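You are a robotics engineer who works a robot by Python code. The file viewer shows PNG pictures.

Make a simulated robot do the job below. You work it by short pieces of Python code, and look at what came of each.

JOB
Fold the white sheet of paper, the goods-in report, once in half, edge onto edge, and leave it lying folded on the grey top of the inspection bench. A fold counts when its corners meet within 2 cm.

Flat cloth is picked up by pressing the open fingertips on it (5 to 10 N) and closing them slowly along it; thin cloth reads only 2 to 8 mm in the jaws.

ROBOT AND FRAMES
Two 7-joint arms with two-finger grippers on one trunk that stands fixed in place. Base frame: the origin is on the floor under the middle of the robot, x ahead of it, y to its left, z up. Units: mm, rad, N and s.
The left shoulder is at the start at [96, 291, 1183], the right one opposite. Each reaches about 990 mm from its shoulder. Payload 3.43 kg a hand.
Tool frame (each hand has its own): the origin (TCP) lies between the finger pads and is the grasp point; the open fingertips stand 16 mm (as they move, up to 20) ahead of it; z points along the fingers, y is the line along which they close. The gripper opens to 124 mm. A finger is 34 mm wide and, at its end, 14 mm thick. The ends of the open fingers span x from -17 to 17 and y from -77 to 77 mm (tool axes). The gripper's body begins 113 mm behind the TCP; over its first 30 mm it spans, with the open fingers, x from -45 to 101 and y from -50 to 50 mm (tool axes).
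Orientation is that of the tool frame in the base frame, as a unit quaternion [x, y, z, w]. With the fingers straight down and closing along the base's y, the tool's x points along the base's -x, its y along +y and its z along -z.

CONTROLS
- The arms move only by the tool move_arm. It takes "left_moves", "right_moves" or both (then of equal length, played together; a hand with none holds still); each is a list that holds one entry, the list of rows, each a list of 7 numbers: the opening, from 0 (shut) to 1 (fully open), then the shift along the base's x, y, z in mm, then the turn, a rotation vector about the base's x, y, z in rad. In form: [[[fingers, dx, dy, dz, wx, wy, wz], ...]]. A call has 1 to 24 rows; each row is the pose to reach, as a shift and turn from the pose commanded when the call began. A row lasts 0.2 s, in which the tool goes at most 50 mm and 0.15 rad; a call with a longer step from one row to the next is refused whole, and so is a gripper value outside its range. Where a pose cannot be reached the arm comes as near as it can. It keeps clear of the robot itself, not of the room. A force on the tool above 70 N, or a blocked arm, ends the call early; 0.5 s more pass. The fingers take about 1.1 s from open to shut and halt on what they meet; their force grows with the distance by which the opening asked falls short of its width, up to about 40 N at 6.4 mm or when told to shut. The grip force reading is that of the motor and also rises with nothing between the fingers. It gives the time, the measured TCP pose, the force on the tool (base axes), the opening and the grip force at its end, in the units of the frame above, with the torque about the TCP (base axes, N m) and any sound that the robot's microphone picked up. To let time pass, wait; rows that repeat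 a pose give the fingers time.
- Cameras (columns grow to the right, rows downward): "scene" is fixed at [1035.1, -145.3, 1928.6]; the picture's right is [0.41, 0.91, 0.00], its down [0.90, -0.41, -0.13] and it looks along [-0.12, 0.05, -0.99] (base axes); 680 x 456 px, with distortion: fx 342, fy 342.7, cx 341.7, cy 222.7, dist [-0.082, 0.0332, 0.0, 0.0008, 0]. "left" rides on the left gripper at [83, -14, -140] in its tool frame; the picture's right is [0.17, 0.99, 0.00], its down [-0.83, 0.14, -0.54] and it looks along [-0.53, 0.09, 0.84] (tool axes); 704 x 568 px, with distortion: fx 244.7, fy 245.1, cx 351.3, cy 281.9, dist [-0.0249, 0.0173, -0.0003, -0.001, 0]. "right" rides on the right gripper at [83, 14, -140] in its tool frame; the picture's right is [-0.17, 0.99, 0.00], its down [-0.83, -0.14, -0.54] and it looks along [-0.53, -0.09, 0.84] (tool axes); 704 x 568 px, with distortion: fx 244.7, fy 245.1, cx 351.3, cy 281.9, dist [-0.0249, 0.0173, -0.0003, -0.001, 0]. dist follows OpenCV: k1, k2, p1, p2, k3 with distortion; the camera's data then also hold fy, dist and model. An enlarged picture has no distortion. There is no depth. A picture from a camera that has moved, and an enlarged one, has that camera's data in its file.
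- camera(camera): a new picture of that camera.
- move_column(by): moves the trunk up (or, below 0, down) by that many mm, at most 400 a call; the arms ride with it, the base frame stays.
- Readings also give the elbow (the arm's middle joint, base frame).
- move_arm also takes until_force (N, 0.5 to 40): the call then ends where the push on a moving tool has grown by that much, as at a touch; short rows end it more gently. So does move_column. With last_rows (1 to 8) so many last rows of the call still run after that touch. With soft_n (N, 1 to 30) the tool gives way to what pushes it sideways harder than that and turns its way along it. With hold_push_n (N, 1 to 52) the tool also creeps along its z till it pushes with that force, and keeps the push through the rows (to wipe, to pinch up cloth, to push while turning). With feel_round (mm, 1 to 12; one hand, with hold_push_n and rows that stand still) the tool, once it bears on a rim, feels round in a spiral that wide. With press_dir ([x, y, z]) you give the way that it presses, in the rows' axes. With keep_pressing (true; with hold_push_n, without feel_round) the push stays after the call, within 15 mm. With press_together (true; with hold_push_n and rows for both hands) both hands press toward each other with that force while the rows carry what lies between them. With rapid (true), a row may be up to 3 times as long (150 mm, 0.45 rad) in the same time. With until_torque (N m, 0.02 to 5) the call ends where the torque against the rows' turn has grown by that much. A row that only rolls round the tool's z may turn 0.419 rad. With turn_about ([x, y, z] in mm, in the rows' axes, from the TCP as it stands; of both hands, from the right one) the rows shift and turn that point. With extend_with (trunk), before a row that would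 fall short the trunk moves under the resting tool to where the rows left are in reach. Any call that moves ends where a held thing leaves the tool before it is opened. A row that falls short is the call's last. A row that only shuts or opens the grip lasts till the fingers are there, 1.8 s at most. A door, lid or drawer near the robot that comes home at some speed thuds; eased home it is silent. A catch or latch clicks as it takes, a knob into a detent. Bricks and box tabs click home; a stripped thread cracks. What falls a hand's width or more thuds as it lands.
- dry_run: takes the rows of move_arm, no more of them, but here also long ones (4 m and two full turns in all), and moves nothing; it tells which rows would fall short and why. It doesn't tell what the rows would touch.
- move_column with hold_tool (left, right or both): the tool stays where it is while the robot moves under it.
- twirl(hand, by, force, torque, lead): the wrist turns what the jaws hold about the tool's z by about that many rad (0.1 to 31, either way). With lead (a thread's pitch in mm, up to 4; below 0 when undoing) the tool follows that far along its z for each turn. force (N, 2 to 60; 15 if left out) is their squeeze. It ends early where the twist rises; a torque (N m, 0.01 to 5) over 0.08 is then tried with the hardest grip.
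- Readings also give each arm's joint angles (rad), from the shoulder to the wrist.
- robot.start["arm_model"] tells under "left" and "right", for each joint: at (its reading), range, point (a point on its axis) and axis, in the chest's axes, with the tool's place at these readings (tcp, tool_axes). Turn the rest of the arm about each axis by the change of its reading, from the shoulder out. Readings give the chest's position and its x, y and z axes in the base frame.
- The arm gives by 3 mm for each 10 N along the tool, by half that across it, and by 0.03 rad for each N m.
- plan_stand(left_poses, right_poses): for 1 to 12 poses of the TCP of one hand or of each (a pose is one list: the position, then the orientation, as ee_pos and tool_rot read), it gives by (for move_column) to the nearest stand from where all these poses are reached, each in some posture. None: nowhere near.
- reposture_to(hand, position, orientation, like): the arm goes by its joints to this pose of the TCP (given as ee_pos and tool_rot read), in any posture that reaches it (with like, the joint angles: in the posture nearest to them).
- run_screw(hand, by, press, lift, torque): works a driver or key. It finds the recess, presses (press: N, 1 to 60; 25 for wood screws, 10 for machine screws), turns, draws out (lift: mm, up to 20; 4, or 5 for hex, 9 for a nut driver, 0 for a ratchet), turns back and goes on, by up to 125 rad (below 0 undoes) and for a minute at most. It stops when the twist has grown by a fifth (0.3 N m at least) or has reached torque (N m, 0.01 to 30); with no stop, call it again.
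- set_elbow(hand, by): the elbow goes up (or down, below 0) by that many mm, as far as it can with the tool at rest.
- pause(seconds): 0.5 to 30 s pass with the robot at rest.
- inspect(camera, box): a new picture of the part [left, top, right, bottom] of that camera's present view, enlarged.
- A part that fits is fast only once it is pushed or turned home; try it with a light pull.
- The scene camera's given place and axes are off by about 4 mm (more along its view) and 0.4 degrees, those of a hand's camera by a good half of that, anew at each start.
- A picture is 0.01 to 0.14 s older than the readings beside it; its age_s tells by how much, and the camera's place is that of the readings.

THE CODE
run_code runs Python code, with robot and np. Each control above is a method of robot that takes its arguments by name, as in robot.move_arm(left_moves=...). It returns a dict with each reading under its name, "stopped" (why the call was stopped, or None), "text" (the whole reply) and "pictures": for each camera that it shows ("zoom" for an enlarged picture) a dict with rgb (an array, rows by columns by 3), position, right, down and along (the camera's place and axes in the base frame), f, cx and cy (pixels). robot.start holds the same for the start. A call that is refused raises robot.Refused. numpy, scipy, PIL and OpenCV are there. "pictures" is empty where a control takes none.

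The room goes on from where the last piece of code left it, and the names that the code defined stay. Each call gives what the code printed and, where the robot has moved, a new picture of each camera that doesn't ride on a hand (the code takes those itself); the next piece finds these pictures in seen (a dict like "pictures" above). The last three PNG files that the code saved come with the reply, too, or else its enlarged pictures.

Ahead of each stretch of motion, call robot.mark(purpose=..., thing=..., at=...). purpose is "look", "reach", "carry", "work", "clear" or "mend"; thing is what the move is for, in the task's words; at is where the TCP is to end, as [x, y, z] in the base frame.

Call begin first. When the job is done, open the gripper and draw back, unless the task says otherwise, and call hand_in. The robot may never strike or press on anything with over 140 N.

Request:
begin()

```text
The code runs in /workdir/runs/start0.
time_s: 0.0
left_ee_pos: [564.5, 175.8, 1083.1]
left_tool_rot: [0.0, 1.0, 0.0, -0.001]
left_force: [-0.7, 0.1, 0.1]
left_torque: [0.01, 0.0, 0.01]
left_opening: 124.0
left_gripper_force: 0.1
left_joint angles: [2.826, 0.382, -1.881, 1.689, -1.459, 0.597, 2.815]
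left_elbow: [389.8, 406.0, 1400.7]
right_ee_pos: [538.8, -314.5, 1079.7]
right_tool_rot: [0.0, 1.0, 0.0, 0.0]
right_force: [0.3, -0.5, 0.4]
right_torque: [0.03, -0.01, 0.01]
right_opening: 123.8
right_gripper_force: 0.1
right_joint angles: [2.96, 0.677, -2.058, 1.857, -1.459, 0.585, 2.632]
right_elbow: [326.9, -512.2, 1401.0]
trunk travel left (down, up): [-335.0, 256.0]
chest position: [77.5, -1.2, 1193.6]
chest axes: [[0.8286, 0.0003, -0.5598], [-0.0004, 1.0, 0.0], [0.5598, 0.0002, 0.8286]]
at 0 s; pictures: scene
```

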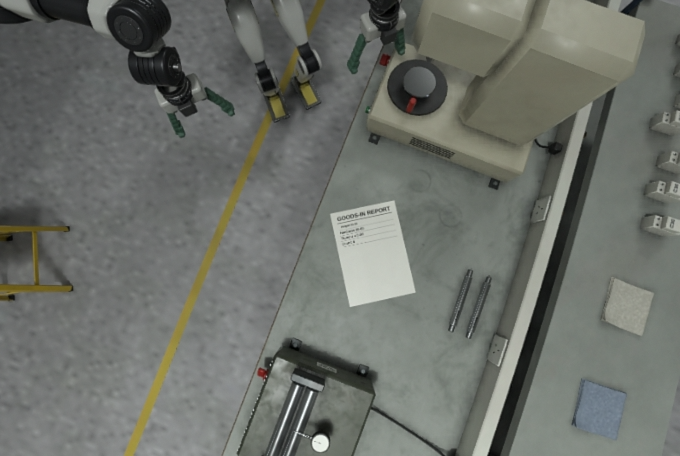

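```python
print(robot.start.keys())
for k,v in robot.start.items():
    if k not in ('pictures','text'): print(k, v)
p=robot.start['pictures']['scene']
print({k:v for k,v in p.items() if k!='rgb'})
from PIL import Image
r=robot.inspect(camera='scene',box=[290,180,460,330])
z=r['pictures']['zoom']; print({k:v for k,v in z.items() if k!='rgb'}, z['rgb'].shape)
Image.fromarray(z['rgb']).save('z0.png')
L=robot.camera(camera='left'); R=robot.camera(camera='right')
Image.fromarray(L['pictures']['left']['rgb']).save('l0.png');Image.fromarray(R['pictures']['right']['rgb']).save('r0.png')
```

```text
dict_keys(['stopped', 'text', 'time_s', 'left_ee_pos', 'left_tool_rot', 'left_force', 'left_torque', 'left_opening', 'left_gripper_force', 'left_joint angles', 'left_elbow', 'right_ee_pos', 'right_tool_rot', 'right_force', 'right_torque', 'right_opening', 'right_gripper_force', 'right_joint angles', 'right_elbow', 'trunk travel left (down, up)', 'chest position', 'chest axes', 'pictures', 'arm_model'])
stopped None
time_s 0.0
left_ee_pos [564.5, 175.8, 1083.1]
left_tool_rot [0.0, 1.0, 0.0, -0.001]
left_force [-0.7, 0.1, 0.1]
left_torque [0.01, 0.0, 0.01]
left_opening 124.0
left_gripper_force 0.1
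left_joint angles [2.826, 0.382, -1.881, 1.689, -1.459, 0.597, 2.815]
left_elbow [389.8, 406.0, 1400.7]
right_ee_pos [538.8, -314.5, 1079.7]
right_tool_rot [0.0, 1.0, 0.0, 0.0]
right_force [0.3, -0.5, 0.4]
right_torque [0.03, -0.01, 0.01]
right_opening 123.8
right_gripper_force 0.1
right_joint angles [2.96, 0.677, -2.058, 1.857, -1.459, 0.585, 2.632]
right_elbow [326.9, -512.2, 1401.0]
trunk travel left (down, up) [-335.0, 256.0]
chest position [77.5, -1.2, 1193.6]
chest axes [[0.8286, 0.0003, -0.5598], [-0.0004, 1.0, 0.0], [0.5598, 0.0002, 0.8286]]
arm_model {'left': {'at': [2.82569, 0.38188, -1.88199, 1.68896, -1.45997, 0.5976, 2.81469], 'range': [[-1.15192, 2.96706], [-0.40143, 2.56563], [-2.56563, 2.56563], [0.03491, 2.51327], [-1.46608, 1.46608], [-2.00713, 2.00713], [-3.00197, 3.00197]], 'point': [[20.0, 216.0, 0.0], [20.0, 291.0, 0.0], [53.3, 334.0, 101.8], [143.8, 406.0, 347.2], [254.8, 161.3, 413.7], [327.4, 175.8, 382.7], [358.2, 175.7, 337.1]], 'axis': [[0.0, -1.0, 0.0], [-0.9505, 0.0, 0.3107], [-0.2883, -0.3726, -0.882], [0.8694, 0.2842, -0.4043], [-0.3336, -0.2659, -0.9044], [-0.2661, 0.947, -0.1802], [-0.5599, 0.0004, 0.8286]], 'slides': [False, False, False, False, False, False, False], 'tcp': [464.5, 175.7, 179.7], 'tool_axes': [[-0.8286, -0.0003, -0.5599], [0.0, 1.0, -0.0005], [0.5599, -0.0004, -0.8286]]}, 'right': {'at': [2.96008, 0.67719, -2.05739, 1.85773, -1.45997, 0.58521, 2.63248], 'range': [[-1.15192, 2.96706], [-0.40143, 2.56563], [-2.56563, 2.56563], [0.03491, 2.51327], [-1.46608, 1.46608], [-2.00713, 2.00713], [-3.00197, 3.00197]], 'point': [[20.0, -216.1, 0.0], [20.0, -291.0, 0.0], [36.2, -363.3, 88.5], [92.1, -510.0, 309.7], [238.3, -292.6, 399.3], [307.8, -314.2, 365.5], [338.6, -314.2, 320.0]], 'axis': [[0.0, -1.0, 0.0], [0.9836, 0.0, -0.1806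], [0.1407, -0.6266, 0.7665], [-0.8165, 0.3644, 0.4478], [0.2935, -0.406, 0.8655], [0.4039, 0.8732, 0.2727], [0.5601, -0.0004, -0.8284]], 'slides': [False, False, False, False, False, False, False], 'tcp': [445.0, -314.3, 162.6], 'tool_axes': [[-0.8284, -0.0001, -0.5601], [0.0001, 1.0, -0.0004], [0.5601, -0.0004, -0.8284]]}}
{'position': array([1035.1, -145.3, 1928.6]), 'right': array([0.4121, 0.9112, 0.    ]), 'down': array([ 0.9039, -0.4088, -0.1262]), 'along': array([-0.115,  0.052, -0.992]), 'f': 342.0, 'cx': 341.7, 'cy': 222.7, 'fy': 342.7, 'dist': array([-0.082 ,  0.0332,  0.    ,  0.0008,  0.    ]), 'model': 'radial', 'age_s': 0.056}
{'position': array([1035.1, -145.3, 1928.6]), 'right': array([0.4121, 0.9112, 0.    ]), 'down': array([ 0.9039, -0.4088, -0.1262]), 'along': array([-0.115,  0.052, -0.992]), 'f': 1025.4, 'cx': 238.1, 'cy': 128.9, 'age_s': 0.056} (455, 680, 3)
at 0 s; pictures: z0.png, l0.png, r0.png
```

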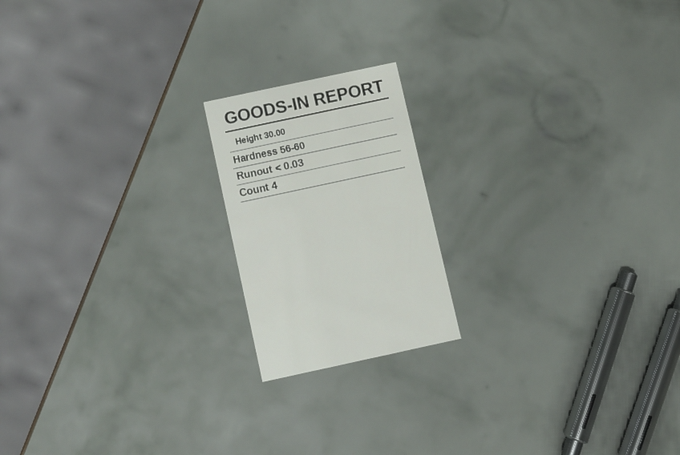

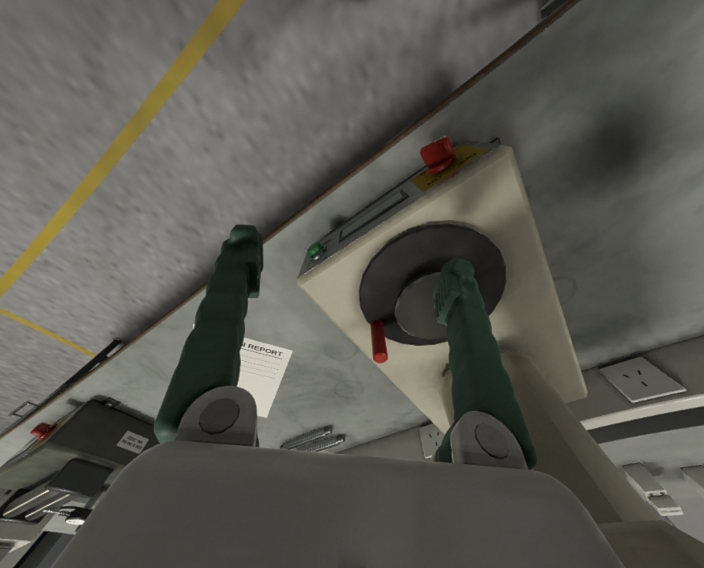

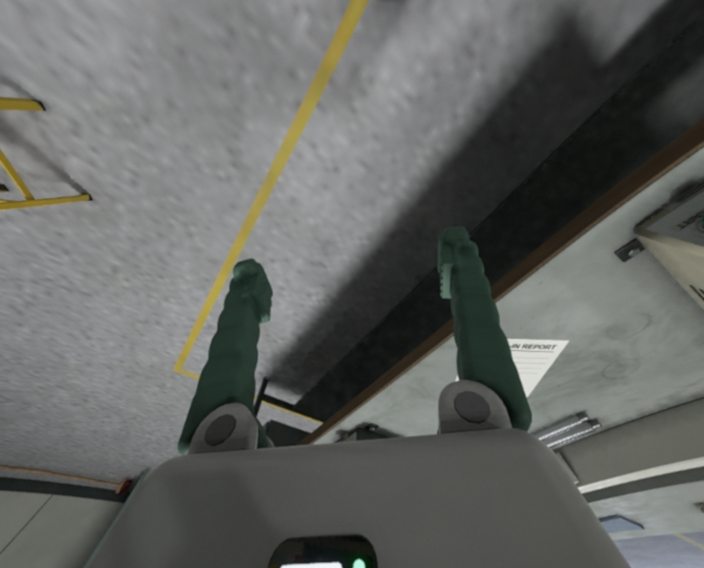

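```python
import cv2
def ray(p,u,v):
    fy=p.get('fy',p['f'])
    if 'dist' in p and p['dist'] is not None:
        K=np.array([[p['f'],0,p['cx']],[0,fy,p['cy']],[0,0,1.]])
        xy=cv2.undistortPointsIter(np.array([[[u,v]]],float),K,np.array(p['dist'],float),None,None,(3,100,1e-9))[0,0]
    else: xy=np.array([(u-p['cx'])/p['f'],(v-p['cy'])/fy])
    d=xy[0]*np.array(p['right'])+xy[1]*np.array(p['down'])+np.array(p['along'])
    return np.array(p['position'],float),d/np.linalg.norm(d)
def onz(p,u,v,z):
    o,d=ray(p,u,v); return o+d*(z-o[2])/d[2]
def tri(*rs):
    A=np.zeros((3,3));b=np.zeros(3)
    for o,d in rs:
        M=np.eye(3)-np.outer(d,d);A+=M;b+=M@o
    x=np.linalg.solve(A,b)
    return x,[np.linalg.norm(np.cross(x-o,d)) for o,d in rs]
def proj(p,X):
    X=np.array(X,float)-p['position']
    x=X@p['right']/(X@p['along']);y=X@p['down']/(X@p['along'])
    if 'dist' in p:
        k1,k2,p1,p2,k3=p['dist'];r2=x*x+y*y;s=1+k1*r2+k2*r2*r2+k3*r2**3
        x,y=x*s+2*p1*x*y+p2*(r2+2*x*x),y*s+p1*(r2+2*y*y)+2*p2*x*y
    return np.array([p['f']*x+p['cx'],p.get('fy',p['f'])*y+p['cy']])
z0=z
zl=robot.inspect(camera='left',box=[220,320,340,430])['pictures']['zoom']
zr=robot.inspect(camera='right',box=[490,320,610,430])['pictures']['zoom']
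Image.fromarray(zl['rgb']).save('zl.png');Image.fromarray(zr['rgb']).save('zr.png')
print(zl['rgb'].shape)
```

```text
(570, 704, 3)
at 0 s; pictures: zl.png, zr.png
```

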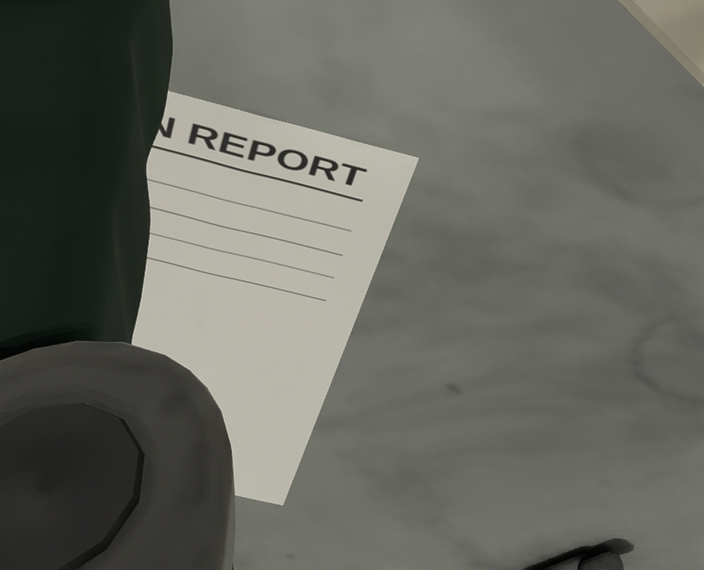

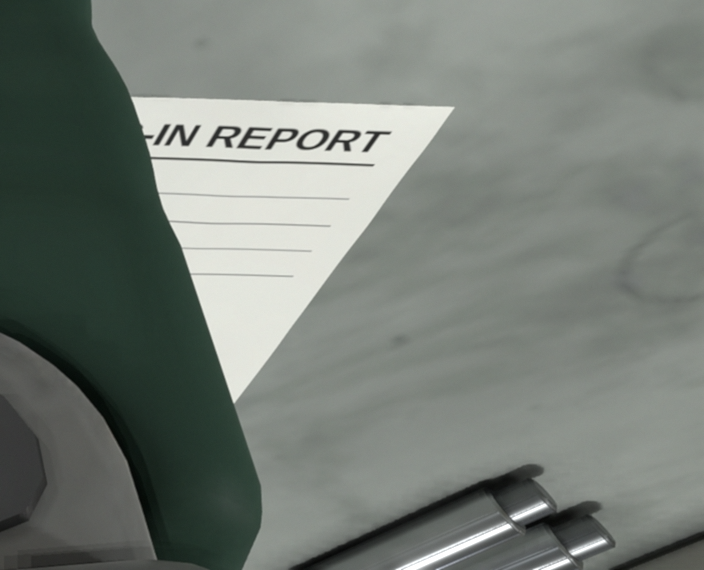

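```python
print(tri(ray(z0,396,62.5),ray(zl,418.5,157.5),ray(zr,455,107)))
print(tri(ray(z0,396,62.5),ray(zl,418.5,157.5)))
print(tri(ray(z0,396,62.5),ray(zr,455,107)))
print(tri(ray(zl,418.5,157.5),ray(zr,455,107)))
print(tri(ray(z0,461.5,338.5),ray(zl,283,505)))
print(tri(ray(z0,484.5,195),ray(zl,453,389),ray(zr,400,341)))
for h in (800,830,860):
    c=[onz(z0,*uv,h) for uv in [(203.5,102),(396,62.5),(461.5,338.5),(262.5,381.5)]]
    print(h,np.round(c,1),[round(np.linalg.norm(c[i]-c[(i+1)%4]),1) for i in range(4)])
    print('edge',onz(z0,203,0,h),onz(z0,24,454,h))
```

```text
(array([916.09056046,  99.56311453, 848.9425693 ]), [np.float64(5.020525006418022), np.float64(5.325626791277329), np.float64(0.9800626801909178)])
(array([915.6091512 ,  99.90685988, 848.7212456 ]), [np.float64(5.1454570534974815), np.float64(5.14545705349752)])
(array([914.01445178,  95.14677704, 851.68338383]), [np.float64(1.0964848916202947), np.float64(1.0964848916203749)])
(array([922.71108212, 104.0056245 , 844.61917256]), [np.float64(0.1213818373621988), np.float64(0.1213818373622244)])
(array([1205.99490904,   37.31536868,  848.64684682]), [np.float64(5.581266557257683), np.float64(5.581266557257734)])
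(array([1082.22651211,  123.52923235,  848.890927  ]), [np.float64(4.838498933745954), np.float64(5.3042966409629795), np.float64(0.7684551160822074)])
800 [[ 860.9 -108.8  800. ]
 [ 908.8  105.7  800. ]
 [1212.    39.8  800. ]
 [1164.7 -175.1  800. ]] [np.float64(219.8), np.float64(310.3), np.float64(220.1), np.float64(311.0)]
edge [754.45413719 -61.82508475 800.        ] [1128.63905064 -438.23437095  800.        ]
830 [[ 865.5 -109.8  830. ]
 [ 912.2   99.   830. ]
 [1207.3   34.9  830. ]
 [1161.2 -174.3  830. ]] [np.float64(213.9), np.float64(302.0), np.float64(214.2), np.float64(302.7)]
edge [761.91415481 -64.04398202 830.        ] [1126.15263249 -430.44770506  830.        ]
860 [[ 870.1 -110.7  860. ]
 [ 915.5   92.3  860. ]
 [1202.6   30.   860. ]
 [1157.8 -173.5  860. ]] [np.float64(208.1), np.float64(293.8), np.float64(208.4), np.float64(294.4)]
edge [769.37417243 -66.26287929 860.        ] [1123.66621435 -422.66103916  860.        ]
at 0 s; pictures: none, as the robot has not moved
```

```python
from scipy.spatial.transform import Rotation as Ro
H=849
C=np.array([onz(z0,*uv,H) for uv in [(203.5,102),(396,62.5),(461.5,338.5),(262.5,381.5)]]);print(C.round(1))
qd=[0,1,0,0]
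for x,y in [(850,-100),(900,0),(950,-50),(1000,-50),(1050,-50),(1100,-50),(1150,-170),(1200,30)]:
    for h in('left','right'):
        r=robot.plan_stand(**{h+'_poses':[[x,y,H+16]+qd]})
        print(h,x,y,r['text'][:200].replace('\n',' | '))
a=robot.inspect(camera='scene',box=[330,0,680,230])['pictures']['zoom'];Image.fromarray(a['rgb']).save('a.png')
b=robot.inspect(camera='scene',box=[190,280,460,456])['pictures']['zoom'];Image.fromarray(b['rgb']).save('b.png')
c=robot.inspect(camera='scene',box=[0,0,420,200])['pictures']['zoom'];Image.fromarray(c['rgb']).save('c.png')
za,zb,zc=a,b,c
```

```text
[[ 868.4 -110.4  849. ]
 [ 914.3   94.8  849. ]
 [1204.3   31.8  849. ]
 [1159.1 -173.8  849. ]]
left 850 -100 by: None
right 850 -100 by: None
left 900 0 by: None
right 900 0 by: None
left 950 -50 by: None
right 950 -50 by: None
left 1000 -50 by: None
right 1000 -50 by: None
left 1050 -50 by: None
right 1050 -50 by: None
left 1100 -50 by: None
right 1100 -50 by: None
left 1150 -170 by: None
right 1150 -170 by: None
left 1200 30 by: None
right 1200 30 by: None
at 0 s; pictures: scene, a.png, b.png, c.png
```

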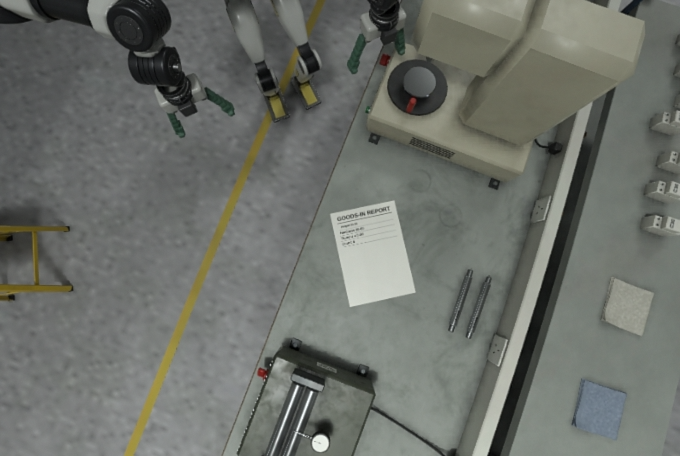

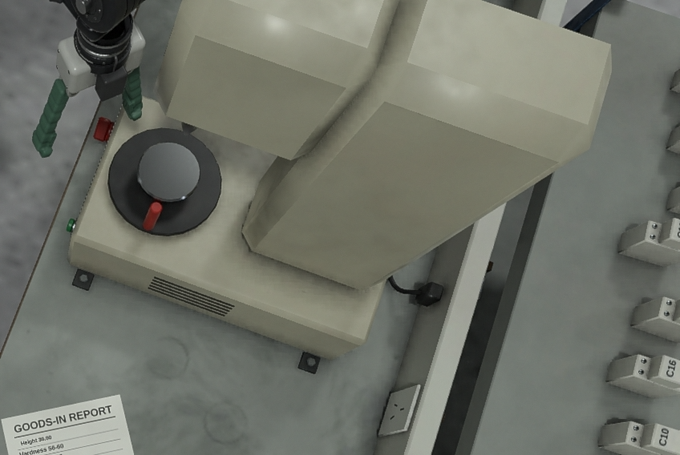

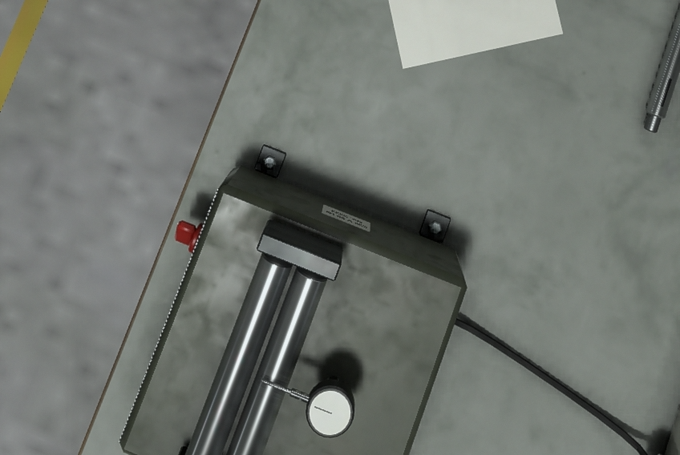

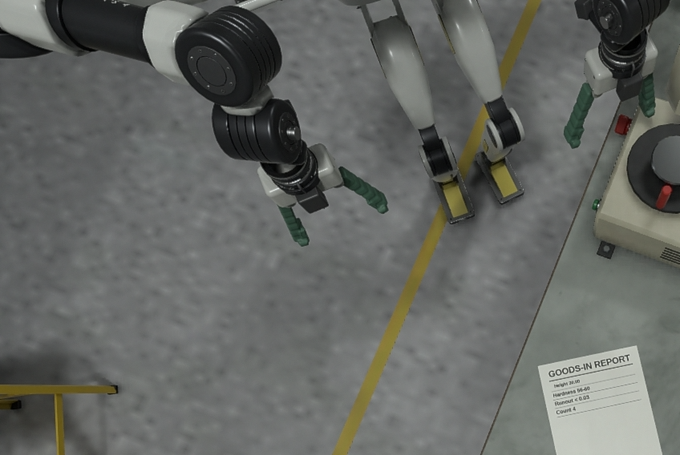

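```python
def Rtool(zdir,ydir):
    z=np.array(zdir,float);z/=np.linalg.norm(z)
    y=np.array(ydir,float);y-=z*(y@z);y/=np.linalg.norm(y)
    return Ro.from_matrix(np.c_[np.cross(y,z),y,z])
def lean(az,el):
    az,el=np.radians([az,el]); return np.array([np.cos(az)*np.cos(el),np.sin(az)*np.cos(el),-np.sin(el)])
for x,y in [(700,-100),(780,-100),(850,-100),(900,0),(950,-50),(1000,-50),(1050,-50),(1100,-50),(1150,-170)]:
    for h in('left','right'):
        out=[]
        sy=291 if h=='left' else -291
        az=np.degrees(np.arctan2(y-sy,x-96))
        for el in (90,75,60,45,30):
            Rr=Rtool(lean(az,el),[-np.sin(np.radians(az)),np.cos(np.radians(az)),0])
            r=robot.plan_stand(**{h+'_poses':[[x,y,H+16]+list(Rr.as_quat())]})
            out.append((el,r['by']))
        print(h,x,y,out)
print(r)
r=robot.dry_run(right_moves=[[[1,330,200,-200,0,0,0]]]);print(r['text'])
r=robot.dry_run(right_moves=[[[1,400,250,-200,0,-0.7,0]]]);print(r['text'])
```

```text
left 700 -100 [(90, None), (75, -200.0), (60, -100.0), (45, 0.0), (30, 0.0)]
right 700 -100 [(90, -200.0), (75, 0.0), (60, 0.0), (45, 0.0), (30, 0.0)]
left 780 -100 [(90, None), (75, None), (60, -200.0), (45, -100.0), (30, -100.0)]
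right 780 -100 [(90, None), (75, -200.0), (60, 0.0), (45, 0.0), (30, 0.0)]
left 850 -100 [(90, None), (75, None), (60, None), (45, -200.0), (30, -200.0)]
right 850 -100 [(90, None), (75, -100.0), (60, -200.0), (45, -100.0), (30, 0.0)]
left 900 0 [(90, None), (75, None), (60, None), (45, -300.0), (30, -200.0)]
right 900 0 [(90, None), (75, None), (60, None), (45, -300.0), (30, -200.0)]
left 950 -50 [(90, None), (75, None), (60, None), (45, None), (30, -300.0)]
right 950 -50 [(90, None), (75, None), (60, None), (45, -300.0), (30, -300.0)]
left 1000 -50 [(90, None), (75, None), (60, None), (45, None), (30, -300.0)]
right 1000 -50 [(90, None), (75, None), (60, None), (45, -300.0), (30, -300.0)]
left 1050 -50 [(90, None), (75, None), (60, None), (45, None), (30, None)]
right 1050 -50 [(90, None), (75, None), (60, None), (45, None), (30, -300.0)]
left 1100 -50 [(90, None), (75, None), (60, None), (45, None), (30, None)]
right 1100 -50 [(90, None), (75, None), (60, None), (45, None), (30, None)]
left 1150 -170 [(90, None), (75, None), (60, None), (45, None), (30, None)]
right 1150 -170 [(90, None), (75, None), (60, None), (45, None), (30, None)]
{'stopped': None, 'text': 'by: None', 'by': None, 'pictures': {}}
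right hand would fall short: row 1 (row 1: joint 3 at its end (1 is at the shoulder); short by 127.0 mm and 0.0 rad; no clear posture reaches the last pose from here; it does with the tool turned by [0.0, -0.524, 0.0] rad about the base axes; with extend_with the robot looks for a place from which the rows are in reach)
right hand would fall short: row 1 (row 1: the arm would meet the robot's body; short by 57.0 mm and 0.087 rad; another posture of the arm reaches the last pose; with extend_with the robot looks for a place from which the rows are in reach)
at 0 s; pictures: scene
```

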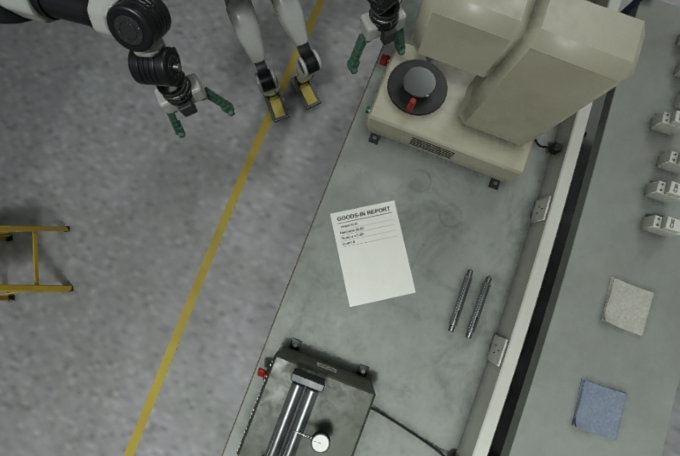

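```python
E0=onz(z0,203,0,H);E1=onz(z0,24,454,H)
e=(E1-E0)/np.linalg.norm(E1-E0); n=np.array([-e[1],e[0],0]);print(E0,e,n)
def st(X): X=np.array(X,float)-E0; return np.array([X@e,X@n,X[2]+H]).round(1)
def W(s,t,z=H): return E0+s*e+t*n+np.array([0,0,z-H])
print([st(c) for c in C])
t1=robot.inspect(camera='left',box=[280,120,620,420])['pictures']['zoom'];Image.fromarray(t1['rgb']).save('t1.png')
t2=robot.inspect(camera='scene',box=[340,0,540,170])['pictures']['zoom'];Image.fromarray(t2['rgb']).save('t2.png')
t3=robot.inspect(camera='right',box=[540,110,704,330])['pictures']['zoom'];Image.fromarray(t3['rgb']).save('t3.png')
```

```text
[766.63883264 -65.44928362 849.        ] [ 0.70500819 -0.70919917  0.        ] [0.70919917 0.70500819 0.        ]
[array([103.6,  40.5, 849. ]), array([ -9.5, 217.7, 849. ]), array([239.6, 379. , 849. ]), array([353.5, 201.9, 849. ])]
at 0 s; pictures: t1.png, t2.png, t3.png
```

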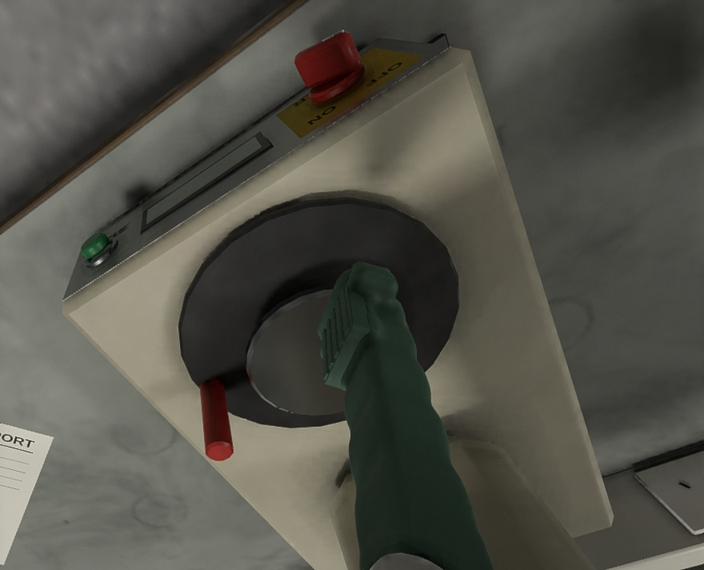

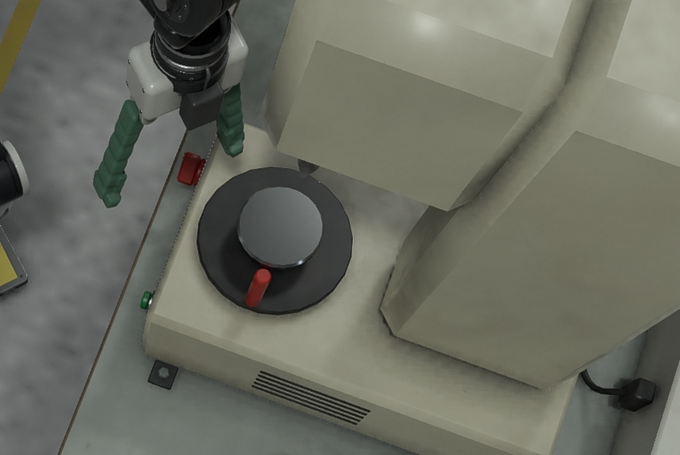

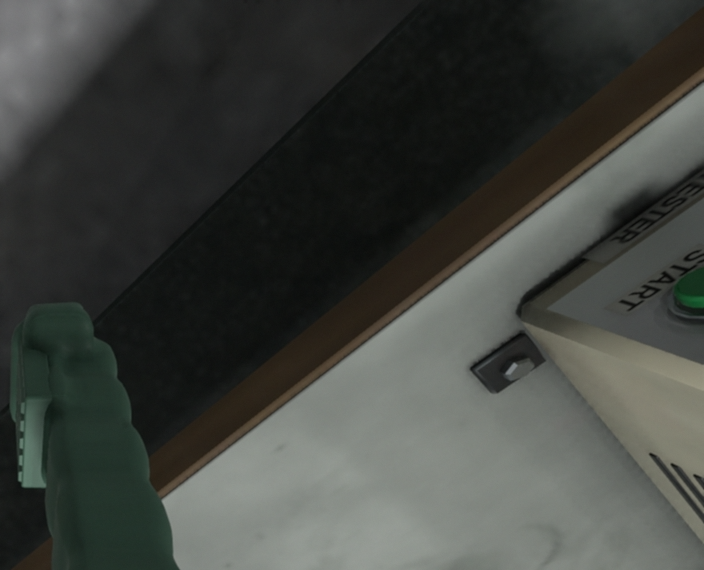

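```python
def T(name,*a):
    x,err=tri(*a);print(name,x.round(1),st(x),np.round(err,1))
T('base top near corner',ray(t1,68,312),ray(t2,152,313))
T('base top far corner',ray(t1,460,55),ray(t2,222,124))
T('handle top',ray(t1,220,452),ray(t2,263,273))
T('green',ray(t1,95,243),ray(t2,145,299))
T('green',ray(t3,695,288),ray(t2,145,299))
T('red',ray(t1,326,55),ray(t2,187,168))
T('anvil',ray(t1,325,352),ray(t2,280,225))
T('bolt',ray(t3,518,370),ray(t2,163,373))
print('bolt',st(onz(t2,163,373,H+5)), 'corner',st(onz(t3,521,312,H)), st(onz(t3,493,392,H)))
print('edge from right cam',st(onz(t3,163,497,H)),st(onz(t3,703,81,H)))
print('edge from left cam',st(onz(t1,0,234,H)),st(onz(t1,310,0,H)))
# head features: assumed symmetric about the anvil's s
for nm,uv in [('head low front',(277,152)),('head low back',(452,210)),('head up front',(316,40)),('head up back',(522,110)),('nose',(308,170)),('front edge',(264,105)),('front edge2',(295,0))]:
    print(nm,[tuple(st(onz(t2,*uv,zz))) for zz in (1100,1200,1300,1400,1500)])
print('runout rig',st(onz(zb,270,162,H)),st(onz(zb,436,228,H)),st(onz(zb,186,235,H+50)))
S0=robot.start['pictures']['scene']
print('shafts',st(onz(S0,470,270,H+8)),st(onz(S0,451,331,H+8)))
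```

```text
base top near corner [661.3 122.1 959.3] [-207.3   57.6  959.3] [4.9 4.9]
base top far corner [477.2 300.4 965.4] [-463.5   52.7  965.4] [6.6 6.6]
handle top [ 696.8  230.  1034.3] [-258.8  158.8 1034.3] [3. 3.]
green [626.2 132.5 919.8] [-239.4   39.9  919.8] [4.8 4.8]
green [628.3 124.9 920.1] [-232.5   36.1  920.1] [4.2 4.2]
red [487.3 254.6 915.5] [-424.    27.5  915.5] [4.3 4.3]
anvil [639.  286.8 998.6] [-339.8  157.8  998.6] [1.9 1.9]
bolt [702.4 121.5 864. ] [-177.9   86.3  864. ] [0.7 0.7]
bolt [-182.7   85.8  854. ] corner [-201.2   64.2  849. ] [-165.5  109.8  849. ]
edge from right cam [ 17.2   5.6 849. ] [-310.7    4.7  849. ]
edge from left cam [-150.6   10.1  849. ] [-445.8   10.2  849. ]
head low front [(np.float64(-348.9), np.float64(125.0), np.float64(1100.0)), (np.float64(-277.1), np.float64(126.1), np.float64(1200.0)), (np.float64(-205.4), np.float64(127.2), np.float64(1300.0)), (np.float64(-133.6), np.float64(128.3), np.float64(1400.0)), (np.float64(-61.8), np.float64(129.4), np.float64(1500.0))]
head low back [(np.float64(-352.2), np.float64(313.0), np.float64(1100.0)), (np.float64(-280.0), np.float64(291.4), np.float64(1200.0)), (np.float64(-207.8), np.float64(269.8), np.float64(1300.0)), (np.float64(-135.7), np.float64(248.3), np.float64(1400.0)), (np.float64(-63.5), np.float64(226.7), np.float64(1500.0))]
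head up front [(np.float64(-483.0), np.float64(121.7), np.float64(1100.0)), (np.float64(-395.1), np.float64(123.2), np.float64(1200.0)), (np.float64(-307.1), np.float64(124.7), np.float64(1300.0)), (np.float64(-219.1), np.float64(126.2), np.float64(1400.0)), (np.float64(-131.1), np.float64(127.7), np.float64(1500.0))]
head up back [(np.float64(-483.7), np.float64(347.1), np.float64(1100.0)), (np.float64(-395.6), np.float64(321.4), np.float64(1200.0)), (np.float64(-307.6), np.float64(295.7), np.float64(1300.0)), (np.float64(-219.5), np.float64(270.0), np.float64(1400.0)), (np.float64(-131.5), np.float64(244.3), np.float64(1500.0))]
nose [(np.float64(-341.4), np.float64(161.4), np.float64(1100.0)), (np.float64(-270.6), np.float64(158.1), np.float64(1200.0)), (np.float64(-199.7), np.float64(154.8), np.float64(1300.0)), (np.float64(-128.8), np.float64(151.5), np.float64(1400.0)), (np.float64(-57.9), np.float64(148.2), np.float64(1500.0))]
front edge [(np.float64(-393.8), np.float64(95.1), np.float64(1100.0)), (np.float64(-316.6), np.float64(99.8), np.float64(1200.0)), (np.float64(-239.4), np.float64(104.5), np.float64(1300.0)), (np.float64(-162.2), np.float64(109.2), np.float64(1400.0)), (np.float64(-85.0), np.float64(113.9), np.float64(1500.0))]
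front edge2 [(np.float64(-519.0), np.float64(86.0), np.float64(1100.0)), (np.float64(-426.7), np.float64(91.8), np.float64(1200.0)), (np.float64(-334.4), np.float64(97.6), np.float64(1300.0)), (np.float64(-242.1), np.float64(103.4), np.float64(1400.0)), (np.float64(-149.7), np.float64(109.2), np.float64(1500.0))]
runout rig [521.2  86.2 849. ] [521.3 309.2 849. ] [621.6  26.2 899. ]
shafts [114.9 515.3 857. ] [312.5 519.6 857. ]
at 0 s; pictures: none, as the robot has not moved
```

```python
AM=robot.start['arm_model']
def fk(h,q,cp,cR):
    m=AM[h];Rm=np.eye(3);t=np.zeros(3);pts=[];axs=[]
    for i in range(7):
        p=Rm@np.array(m['point'][i])+t; a=Rm@np.array(m['axis'][i]); a=a/np.linalg.norm(a)
        pts.append(p);axs.append(a)
        Q=Ro.from_rotvec(a*(q[i]-m['at'][i])).as_matrix()
        Rm=Q@Rm; t=Q@(t-p)+p
    tcp=Rm@np.array(m['tcp'])+t; Rt=Rm@np.array(m['tool_axes']).T
    return cR@tcp+cp, cR@Rt, np.array(pts)@cR.T+cp, np.array(axs)@cR.T
cp0=np.array(robot.start['chest position']);cR0=np.array(robot.start['chest axes']).T
for h in ('left','right'):
    p,Rt,pts,axs=fk(h,robot.start[h+'_joint angles'],cp0,cR0);print(h,p.round(1),Rt.round(3),pts.round(0),np.linalg.norm(np.diff(pts,axis=0),axis=1), np.linalg.norm(pts[5]-p), np.linalg.norm(pts[3]-pts[1]),np.linalg.norm(pts[5]-pts[3]))
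import time
t=time.time()
for el in (0,20,45):
  for zz in (500,700,865,1100):
    row=[]
    for x in range(800,1250,25):
        Rr=Rtool(lean(0,el),[0,1,0])
        row.append(robot.plan_stand(right_poses=[[x,-291,zz]+list(Rr.as_quat())])['by'])
    print(el,zz,row)
print(time.time()-t)
```

```text
left [ 563.1  174.2 1082.9] [[-1.     0.     0.002]
 [ 0.     1.    -0.002]
 [-0.002 -0.002 -1.   ]] [[  94.  215. 1182.]
 [  94.  290. 1182.]
 [ 178.  333. 1248.]
 [ 391.  405. 1401.]
 [ 520.  160. 1394.]
 [ 563.  175. 1328.]
 [ 563.  174. 1273.]] [ 75.000006   115.41362175 271.27663895 276.80872147  80.26007162
  55.02609082] 244.95440250395063 386.12204925943587 296.6567898599885
right [ 537.7 -315.3 1079.1] [[-1.    -0.001  0.001]
 [-0.001  1.     0.   ]
 [-0.001  0.    -1.   ]] [[  94. -217. 1182.]
 [  94. -292. 1182.]
 [ 157. -364. 1247.]
 [ 327. -511. 1399.]
 [ 499. -294. 1391.]
 [ 538. -315. 1324.]
 [ 538. -315. 1269.]] [ 74.90000599 115.42091937 271.24678835 276.87738183  80.24359717
  54.94316279] 244.92754105342624 386.09985468510223 296.672988818721
0 500 [-300.0, -300.0, -300.0, -300.0, -300.0, -300.0, -300.0, -300.0, -300.0, None, None, None, None, None, None, None, None, None]
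0 700 [-100.0, -200.0, -200.0, -200.0, -200.0, -200.0, -300.0, -300.0, -300.0, -300.0, -300.0, -300.0, -300.0, None, None, None, None, None]
0 865 [0.0, 0.0, 0.0, -100.0, -100.0, -200.0, -200.0, -200.0, -300.0, -300.0, -300.0, -300.0, -300.0, -300.0, None, None, None, None]
0 1100 [0.0, 0.0, 0.0, 0.0, 0.0, 0.0, -100.0, -200.0, -200.0, -200.0, -200.0, -200.0, None, None, None, None, None, None]
20 500 [-200.0, -200.0, -300.0, -300.0, -300.0, -300.0, -300.0, -300.0, -300.0, -300.0, None, None, None, None, None, None, None, None]
20 700 [-100.0, -100.0, -100.0, -200.0, -200.0, -200.0, -300.0, -300.0, -300.0, -300.0, -300.0, -300.0, -300.0, None, None, None, None, None]
20 865 [0.0, 0.0, 0.0, 0.0, -100.0, -100.0, -200.0, -200.0, -300.0, -300.0, -300.0, -300.0, -300.0, None, None, None, None, None]
20 1100 [0.0, 0.0, 0.0, 0.0, 0.0, 0.0, -100.0, -100.0, -100.0, -100.0, -200.0, None, None, None, None, None, None, None]
45 500 [-200.0, -200.0, -300.0, -300.0, -300.0, -300.0, -300.0, -300.0, -300.0, -300.0, None, None, None, None, None, None, None, None]
45 700 [-100.0, -100.0, -100.0, -200.0, -200.0, -300.0, -300.0, -300.0, -300.0, -300.0, -300.0, None, None, None, None, None, None, None]
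45 865 [0.0, 0.0, 0.0, -100.0, -200.0, -300.0, -300.0, -300.0, -300.0, -300.0, None, None, None, None, None, None, None, None]
45 1100 [0.0, 0.0, 0.0, 0.0, 0.0, 0.0, 0.0, None, None, None, None, None, None, None, None, None, None, None]
29.22493624687195
at 0 s; pictures: scene
```

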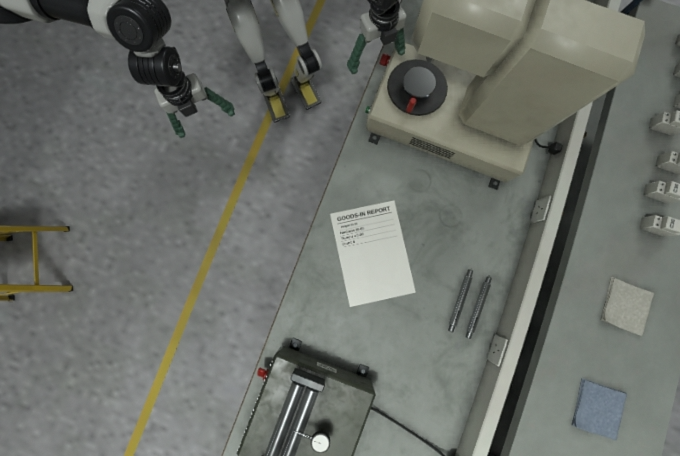

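```python
from scipy.optimize import least_squares
def chest(x,z,p): return np.array([x,0,z]), Ro.from_rotvec([0,p,0]).as_matrix()
def ik(h,P,Rt,cp,cR,q0,w=1e-2,extra=None):
    rg=np.array(AM[h]['range'])
    q0=np.clip(q0,rg[:,0]+1e-3,rg[:,1]-1e-3)
    def f(q):
        p,Rq,pts,_=fk(h,q,cp,cR)
        r=[(p-P),200*Ro.from_matrix(Rq@Rt.T).as_rotvec(),w*(q-q0)]
        if extra: r.append(extra(q,pts))
        return np.concatenate(r)
    s=least_squares(f,q0,bounds=(rg[:,0],rg[:,1]),max_nfev=60)
    return s.x,np.linalg.norm(s.fun[:3]),np.linalg.norm(s.fun[3:6])/200
anchor=[1100,-291,700]+list(Rtool(lean(0,0),[0,1,0]).as_quat())
print(robot.plan_stand(right_poses=[anchor])['by'])
t=time.time()
for rad in (880,905):
  row=[]
  for al in range(10,100,5):
    d=lean(0,-al);P=np.array([213,-291,880])+rad*d
    row.append((al,robot.plan_stand(right_poses=[anchor,list(P)+list(Rtool(d,[0,1,0]).as_quat())])['by']))
  print(rad,row)
print(time.time()-t)
```

```text
-300.0
880 [(10, -300.0), (15, -300.0), (20, -300.0), (25, -300.0), (30, -300.0), (35, -300.0), (40, -300.0), (45, -300.0), (50, -300.0), (55, -300.0), (60, -300.0), (65, -300.0), (70, None), (75, None), (80, None), (85, -300.0), (90, -300.0), (95, -300.0)]
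905 [(10, -300.0), (15, -300.0), (20, -300.0), (25, -300.0), (30, -300.0), (35, -300.0), (40, -300.0), (45, -300.0), (50, -300.0), (55, -300.0), (60, -300.0), (65, None), (70, None), (75, None), (80, None), (85, None), (90, None), (95, None)]
4.626120328903198
at 0 s; pictures: scene
```

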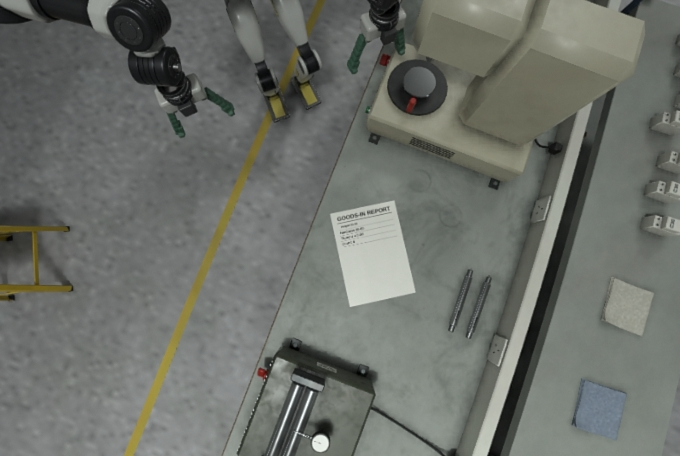

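```python
def ok300(P,d):
    return robot.plan_stand(right_poses=[anchor,list(P)+list(Rtool(d,[0,-1,0]).as_quat())])['by'] is not None
bd=[]
for al in (-60,-40,-20,0,20,35,45,55,65):
    d=lean(0,-al);lo,hi=800,1050
    for _ in range(7):
        m=(lo+hi)/2
        if ok300(np.array([160,-291,880])+m*d,d): lo=m
        else: hi=m
    bd.append((al,lo));print(al,lo)
```

```text
-60 962.109375
-40 964.0625
-20 966.015625
0 966.015625
20 962.109375
35 960.15625
45 956.25
55 946.484375
65 891.796875
at 0 s; pictures: scene
```

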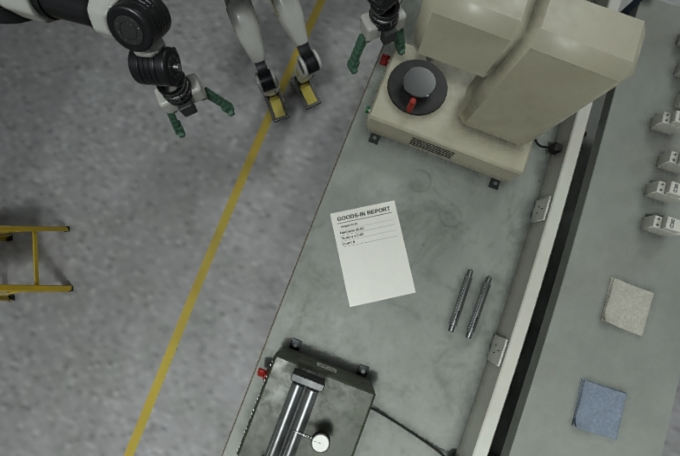

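```python
cpL,cRL=chest(162,889,0.72)
def tool(az,el,roll=0):
    # roll 0: camera on top, y level; roll +90: camera to the right seen from behind
    z=lean(az,el); a=np.radians(az); y=np.array([np.sin(a),-np.cos(a),0])
    return (Ro.from_rotvec(z*np.radians(roll))*Rtool(z,y)).as_matrix()
print(tool(0,0,0).round(2),tool(0,0,90).round(2))
boxes={'bench':([-1500,0,780],[1500,600,H]),'tbase':([-468,50,H],[-203,480,965]),'btn':([-445,20,890],[-220,55,945]),'wheel':([-430,70,960],[-250,250,1005]),'handle':([-270,148,960],[-248,170,1040]),
 'head':([-415,90,1170],[-265,480,1500]),'col':([-440,290,960],[-240,480,1500]),'nose':([-355,140,1080],[-325,175,1200])}
def sdist(P,names=None):
    P=np.atleast_2d(P);S=np.c_[(P-E0)@e,(P-E0)@n,P[:,2]];out={}
    for k,(lo,hi) in boxes.items():
        d=np.maximum(np.maximum(np.array(lo)-S,S-np.array(hi)),0);out[k]=np.linalg.norm(d,axis=1)
    return out
def spheres(h,q,cp,cR):
    p,Rt,pts,_=fk(h,q,cp,cR);S=[]
    for a,b,r,nm in [(pts[1],pts[3],65,'upper'),(pts[3],pts[4],58,'fore'),(pts[4],pts[5],55,'wrist'),(pts[5],p-150*Rt[:,2],48,'hand')]:
        for u in np.linspace(0,1,8): S.append((a+(b-a)*u,r,nm))
    S.append((p+Rt@[78,0,-140],30,'cam'))
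    return S
def clear(h,q,cp,cR):
    S=spheres(h,q,cp,cR);D=sdist(np.array([s[0] for s in S]));r=np.array([s[1] for s in S])
    best=min(((D[k]-r).min(),k,S[int((D[k]-r).argmin())][2]) for k in D);return round(best[0]),best[1],best[2]
rng=np.random.default_rng(0)
def family(h,P,Rt,cp,cR,N=25):
    rg=np.array(AM[h]['range']);sol=[]
    for i in range(N):
        q,ep,er=ik(h,np.array(P,float),Rt,cp,cR,rng.uniform(rg[:,0],rg[:,1]))
        if ep<1 and er<.01: sol.append(q)
    sol.sort(key=lambda q:q[2])
    for q in sol:
        print('  ',q.round(2),fk(h,q,cp,cR)[2][3].round(0),clear(h,q,cp,cR))
    return sol
for az,el in [(-5,45),(-15,50)]:
    print('left',az,el);family('left',[865,38,H+22],tool(az,el),cpL,cRL)
print('drag start');family('right',[955,-57,H+22],tool(45,42),cpL,cRL)
print('drag end');family('right',[870,-35,H+22],tool(-8,42),cpL,cRL)
```

```text
[[ 0.  0.  1.]
 [ 0. -1.  0.]
 [ 1.  0.  0.]] [[ 0.  0.  1.]
 [-1. -0.  0.]
 [ 0. -1.  0.]]
left -5 45
   [ 2.93  0.09 -1.89  1.32 -1.15 -0.04 -0.39] [ 493.  295. 1097.] (20, 'head', 'upper')
   [ 2.78  0.12 -1.62  1.27 -1.34 -0.23 -0.51] [ 518.  304. 1056.] (-13, 'wheel', 'upper')
   [ 2.75  0.12 -1.56  1.25 -1.38 -0.27 -0.53] [ 524.  304. 1046.] (-24, 'wheel', 'upper')
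   [ 2.67  0.11 -1.42  1.22 -1.47 -0.38 -0.58] [ 533.  302. 1024.] (-46, 'wheel', 'upper')
   [ 2.03 -0.12 -0.75  1.37  0.97 -1.96  2.87] [550. 224. 802.] (-65, 'bench', 'upper')
   [ 2.02 -0.12 -0.73  1.38  0.93 -1.96  2.9 ] [549. 223. 799.] (-65, 'bench', 'upper')
   [ 1.99 -0.13 -0.67  1.41  0.78 -1.93  3.  ] [546. 220. 789.] (-65, 'bench', 'upper')
   [ 1.92 -0.18 -0.51  1.46  0.34 -1.9  -3.  ] [538. 207. 767.] (-65, 'bench', 'upper')
   [ 1.91 -0.19 -0.48  1.46  0.28 -1.89 -2.95] [537. 205. 764.] (-65, 'bench', 'upper')
   [ 1.9  -0.2  -0.44  1.47  0.16 -1.89 -2.88] [534. 200. 761.] (-60, 'bench', 'upper')
   [ 1.88 -0.28 -0.25  1.46 -0.31 -1.89 -2.57] [527. 178. 758.] (-58, 'bench', 'fore')
   [ 1.88 -0.28 -0.25  1.46 -0.32 -1.89 -2.56] [527. 177. 758.] (-58, 'bench', 'fore')
left -15 50
   [ 2.82  0.15 -1.7   1.23 -1.23 -0.01 -0.7 ] [ 511.  317. 1068.] (1, 'wheel', 'upper')
   [ 2.79  0.15 -1.63  1.21 -1.28 -0.05 -0.73] [ 516.  318. 1058.] (-9, 'wheel', 'upper')
   [ 2.74  0.15 -1.55  1.19 -1.33 -0.12 -0.77] [ 523.  318. 1045.] (-22, 'wheel', 'upper')
   [ 2.7   0.15 -1.46  1.18 -1.38 -0.18 -0.8 ] [ 528.  317. 1034.] (-35, 'wheel', 'upper')
   [ 2.04 -0.17 -0.59  1.3   0.99 -2.01  2.6 ] [548. 209. 807.] (-65, 'bench', 'upper')
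   [ 2.04 -0.17 -0.59  1.3   0.99 -2.01  2.6 ] [548. 209. 807.] (-65, 'bench', 'upper')
   [ 2.03 -0.17 -0.57  1.31  0.94 -2.    2.64] [547. 207. 804.] (-65, 'bench', 'upper')
   [ 1.98 -0.2  -0.49  1.35  0.72 -1.96  2.78] [542. 200. 790.] (-65, 'bench', 'upper')
   [ 1.98 -0.2  -0.48  1.36  0.71 -1.96  2.79] [542. 200. 789.] (-65, 'bench', 'upper')
   [ 1.95 -0.22 -0.41  1.38  0.54 -1.94  2.9 ] [538. 193. 781.] (-65, 'bench', 'upper')
   [ 1.95 -0.23 -0.4   1.39  0.5  -1.94  2.93] [537. 192. 779.] (-64, 'bench', 'upper')
drag start
   [ 2.82  0.2  -2.13  0.97 -0.52  0.53 -1.12] [ 515. -341. 1055.] (74, 'bench', 'hand')
   [ 2.68  0.21 -1.7   0.85 -0.9   0.36 -1.47] [ 533. -341. 1016.] (74, 'bench', 'hand')
   [ 2.6   0.2  -1.48  0.77 -1.06  0.23 -1.64] [ 541. -334.  997.] (74, 'bench', 'hand')
   [ 2.6   0.19 -1.46  0.76 -1.07  0.22 -1.65] [ 542. -334.  996.] (74, 'bench', 'hand')
   [ 2.3  -0.04  0.01  0.54 -1.33 -1.04 -2.41] [ 561. -274.  910.] (74, 'bench', 'hand')
   [ 2.14 -0.39  0.34  0.93  0.66 -1.63  1.9 ] [ 537. -153.  853.] (74, 'bench', 'hand')
   [ 2.15 -0.4   0.34  0.92  0.71 -1.63  1.85] [ 537. -152.  857.] (74, 'bench', 'hand')
   [ 2.16 -0.4   0.34  0.91  0.72 -1.63  1.84] [ 537. -152.  858.] (74, 'bench', 'hand')
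   [ 2.1  -0.39  0.35  0.99  0.41 -1.65  2.12] [ 536. -154.  839.] (74, 'bench', 'hand')
   [ 2.19 -0.4   0.36  0.87  0.85 -1.61  1.73] [ 537. -152.  869.] (74, 'bench', 'hand')
   [ 2.08 -0.38  0.43  1.02 -0.07 -1.66  2.52] [ 537. -159.  828.] (74, 'bench', 'hand')
   [ 2.08 -0.38  0.43  1.02 -0.1  -1.66  2.54] [ 537. -160.  828.] (74, 'bench', 'hand')
   [ 2.09 -0.36  0.5   0.98 -0.46 -1.65  2.84] [ 541. -170.  832.] (74, 'bench', 'hand')
   [ 2.11 -0.34  0.53  0.94 -0.64 -1.64  3.  ] [ 544. -178.  837.] (74, 'bench', 'hand')
   [ 2.77 -0.33  2.14  0.61  1.26 -0.12  0.57] [ 516. -194. 1033.] (74, 'bench', 'hand')
   [ 2.86 -0.27  2.51  0.72  1.12  0.15  0.36] [ 508. -206. 1056.] (74, 'bench', 'hand')
drag end
   [ 2.97 -0.07 -2.    1.22 -1.22 -0.03 -0.15] [ 483. -235. 1104.] (74, 'bench', 'hand')
   [ 2.96 -0.07 -1.98  1.22 -1.24 -0.05 -0.16] [ 485. -236. 1102.] (74, 'bench', 'hand')
   [ 2.8  -0.03 -1.69  1.15 -1.43 -0.28 -0.29] [ 513. -249. 1061.] (74, 'bench', 'hand')
   [ 2.8  -0.03 -1.69  1.15 -1.43 -0.29 -0.29] [ 514. -249. 1060.] (74, 'bench', 'hand')
   [ 2.79 -0.02 -1.67  1.14 -1.45 -0.3  -0.3 ] [ 515. -250. 1057.] (74, 'bench', 'hand')
   [ 2.79 -0.02 -1.66  1.14 -1.45 -0.31 -0.3 ] [ 516. -250. 1056.] (74, 'bench', 'hand')
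   [ 2.77 -0.02 -1.64  1.13 -1.47 -0.33 -0.31] [ 518. -250. 1053.] (74, 'bench', 'hand')
   [ 2.77 -0.02 -1.64  1.13 -1.47 -0.33 -0.31] [ 518. -250. 1053.] (74, 'bench', 'hand')
   [ 2.   -0.13 -0.72  1.39  0.37 -1.9  -2.71] [ 547. -220.  791.] (68, 'bench', 'fore')
   [ 1.98 -0.15 -0.65  1.4   0.19 -1.9  -2.59] [ 545. -216.  784.] (72, 'bench', 'fore')
   [ 1.96 -0.17 -0.57  1.41 -0.02 -1.9  -2.45] [ 542. -209.  779.] (74, 'bench', 'hand')
   [ 1.95 -0.19 -0.51  1.4  -0.16 -1.9  -2.35] [ 540. -203.  777.] (74, 'bench', 'hand')
at 0 s; pictures: none, as the robot has not moved
```

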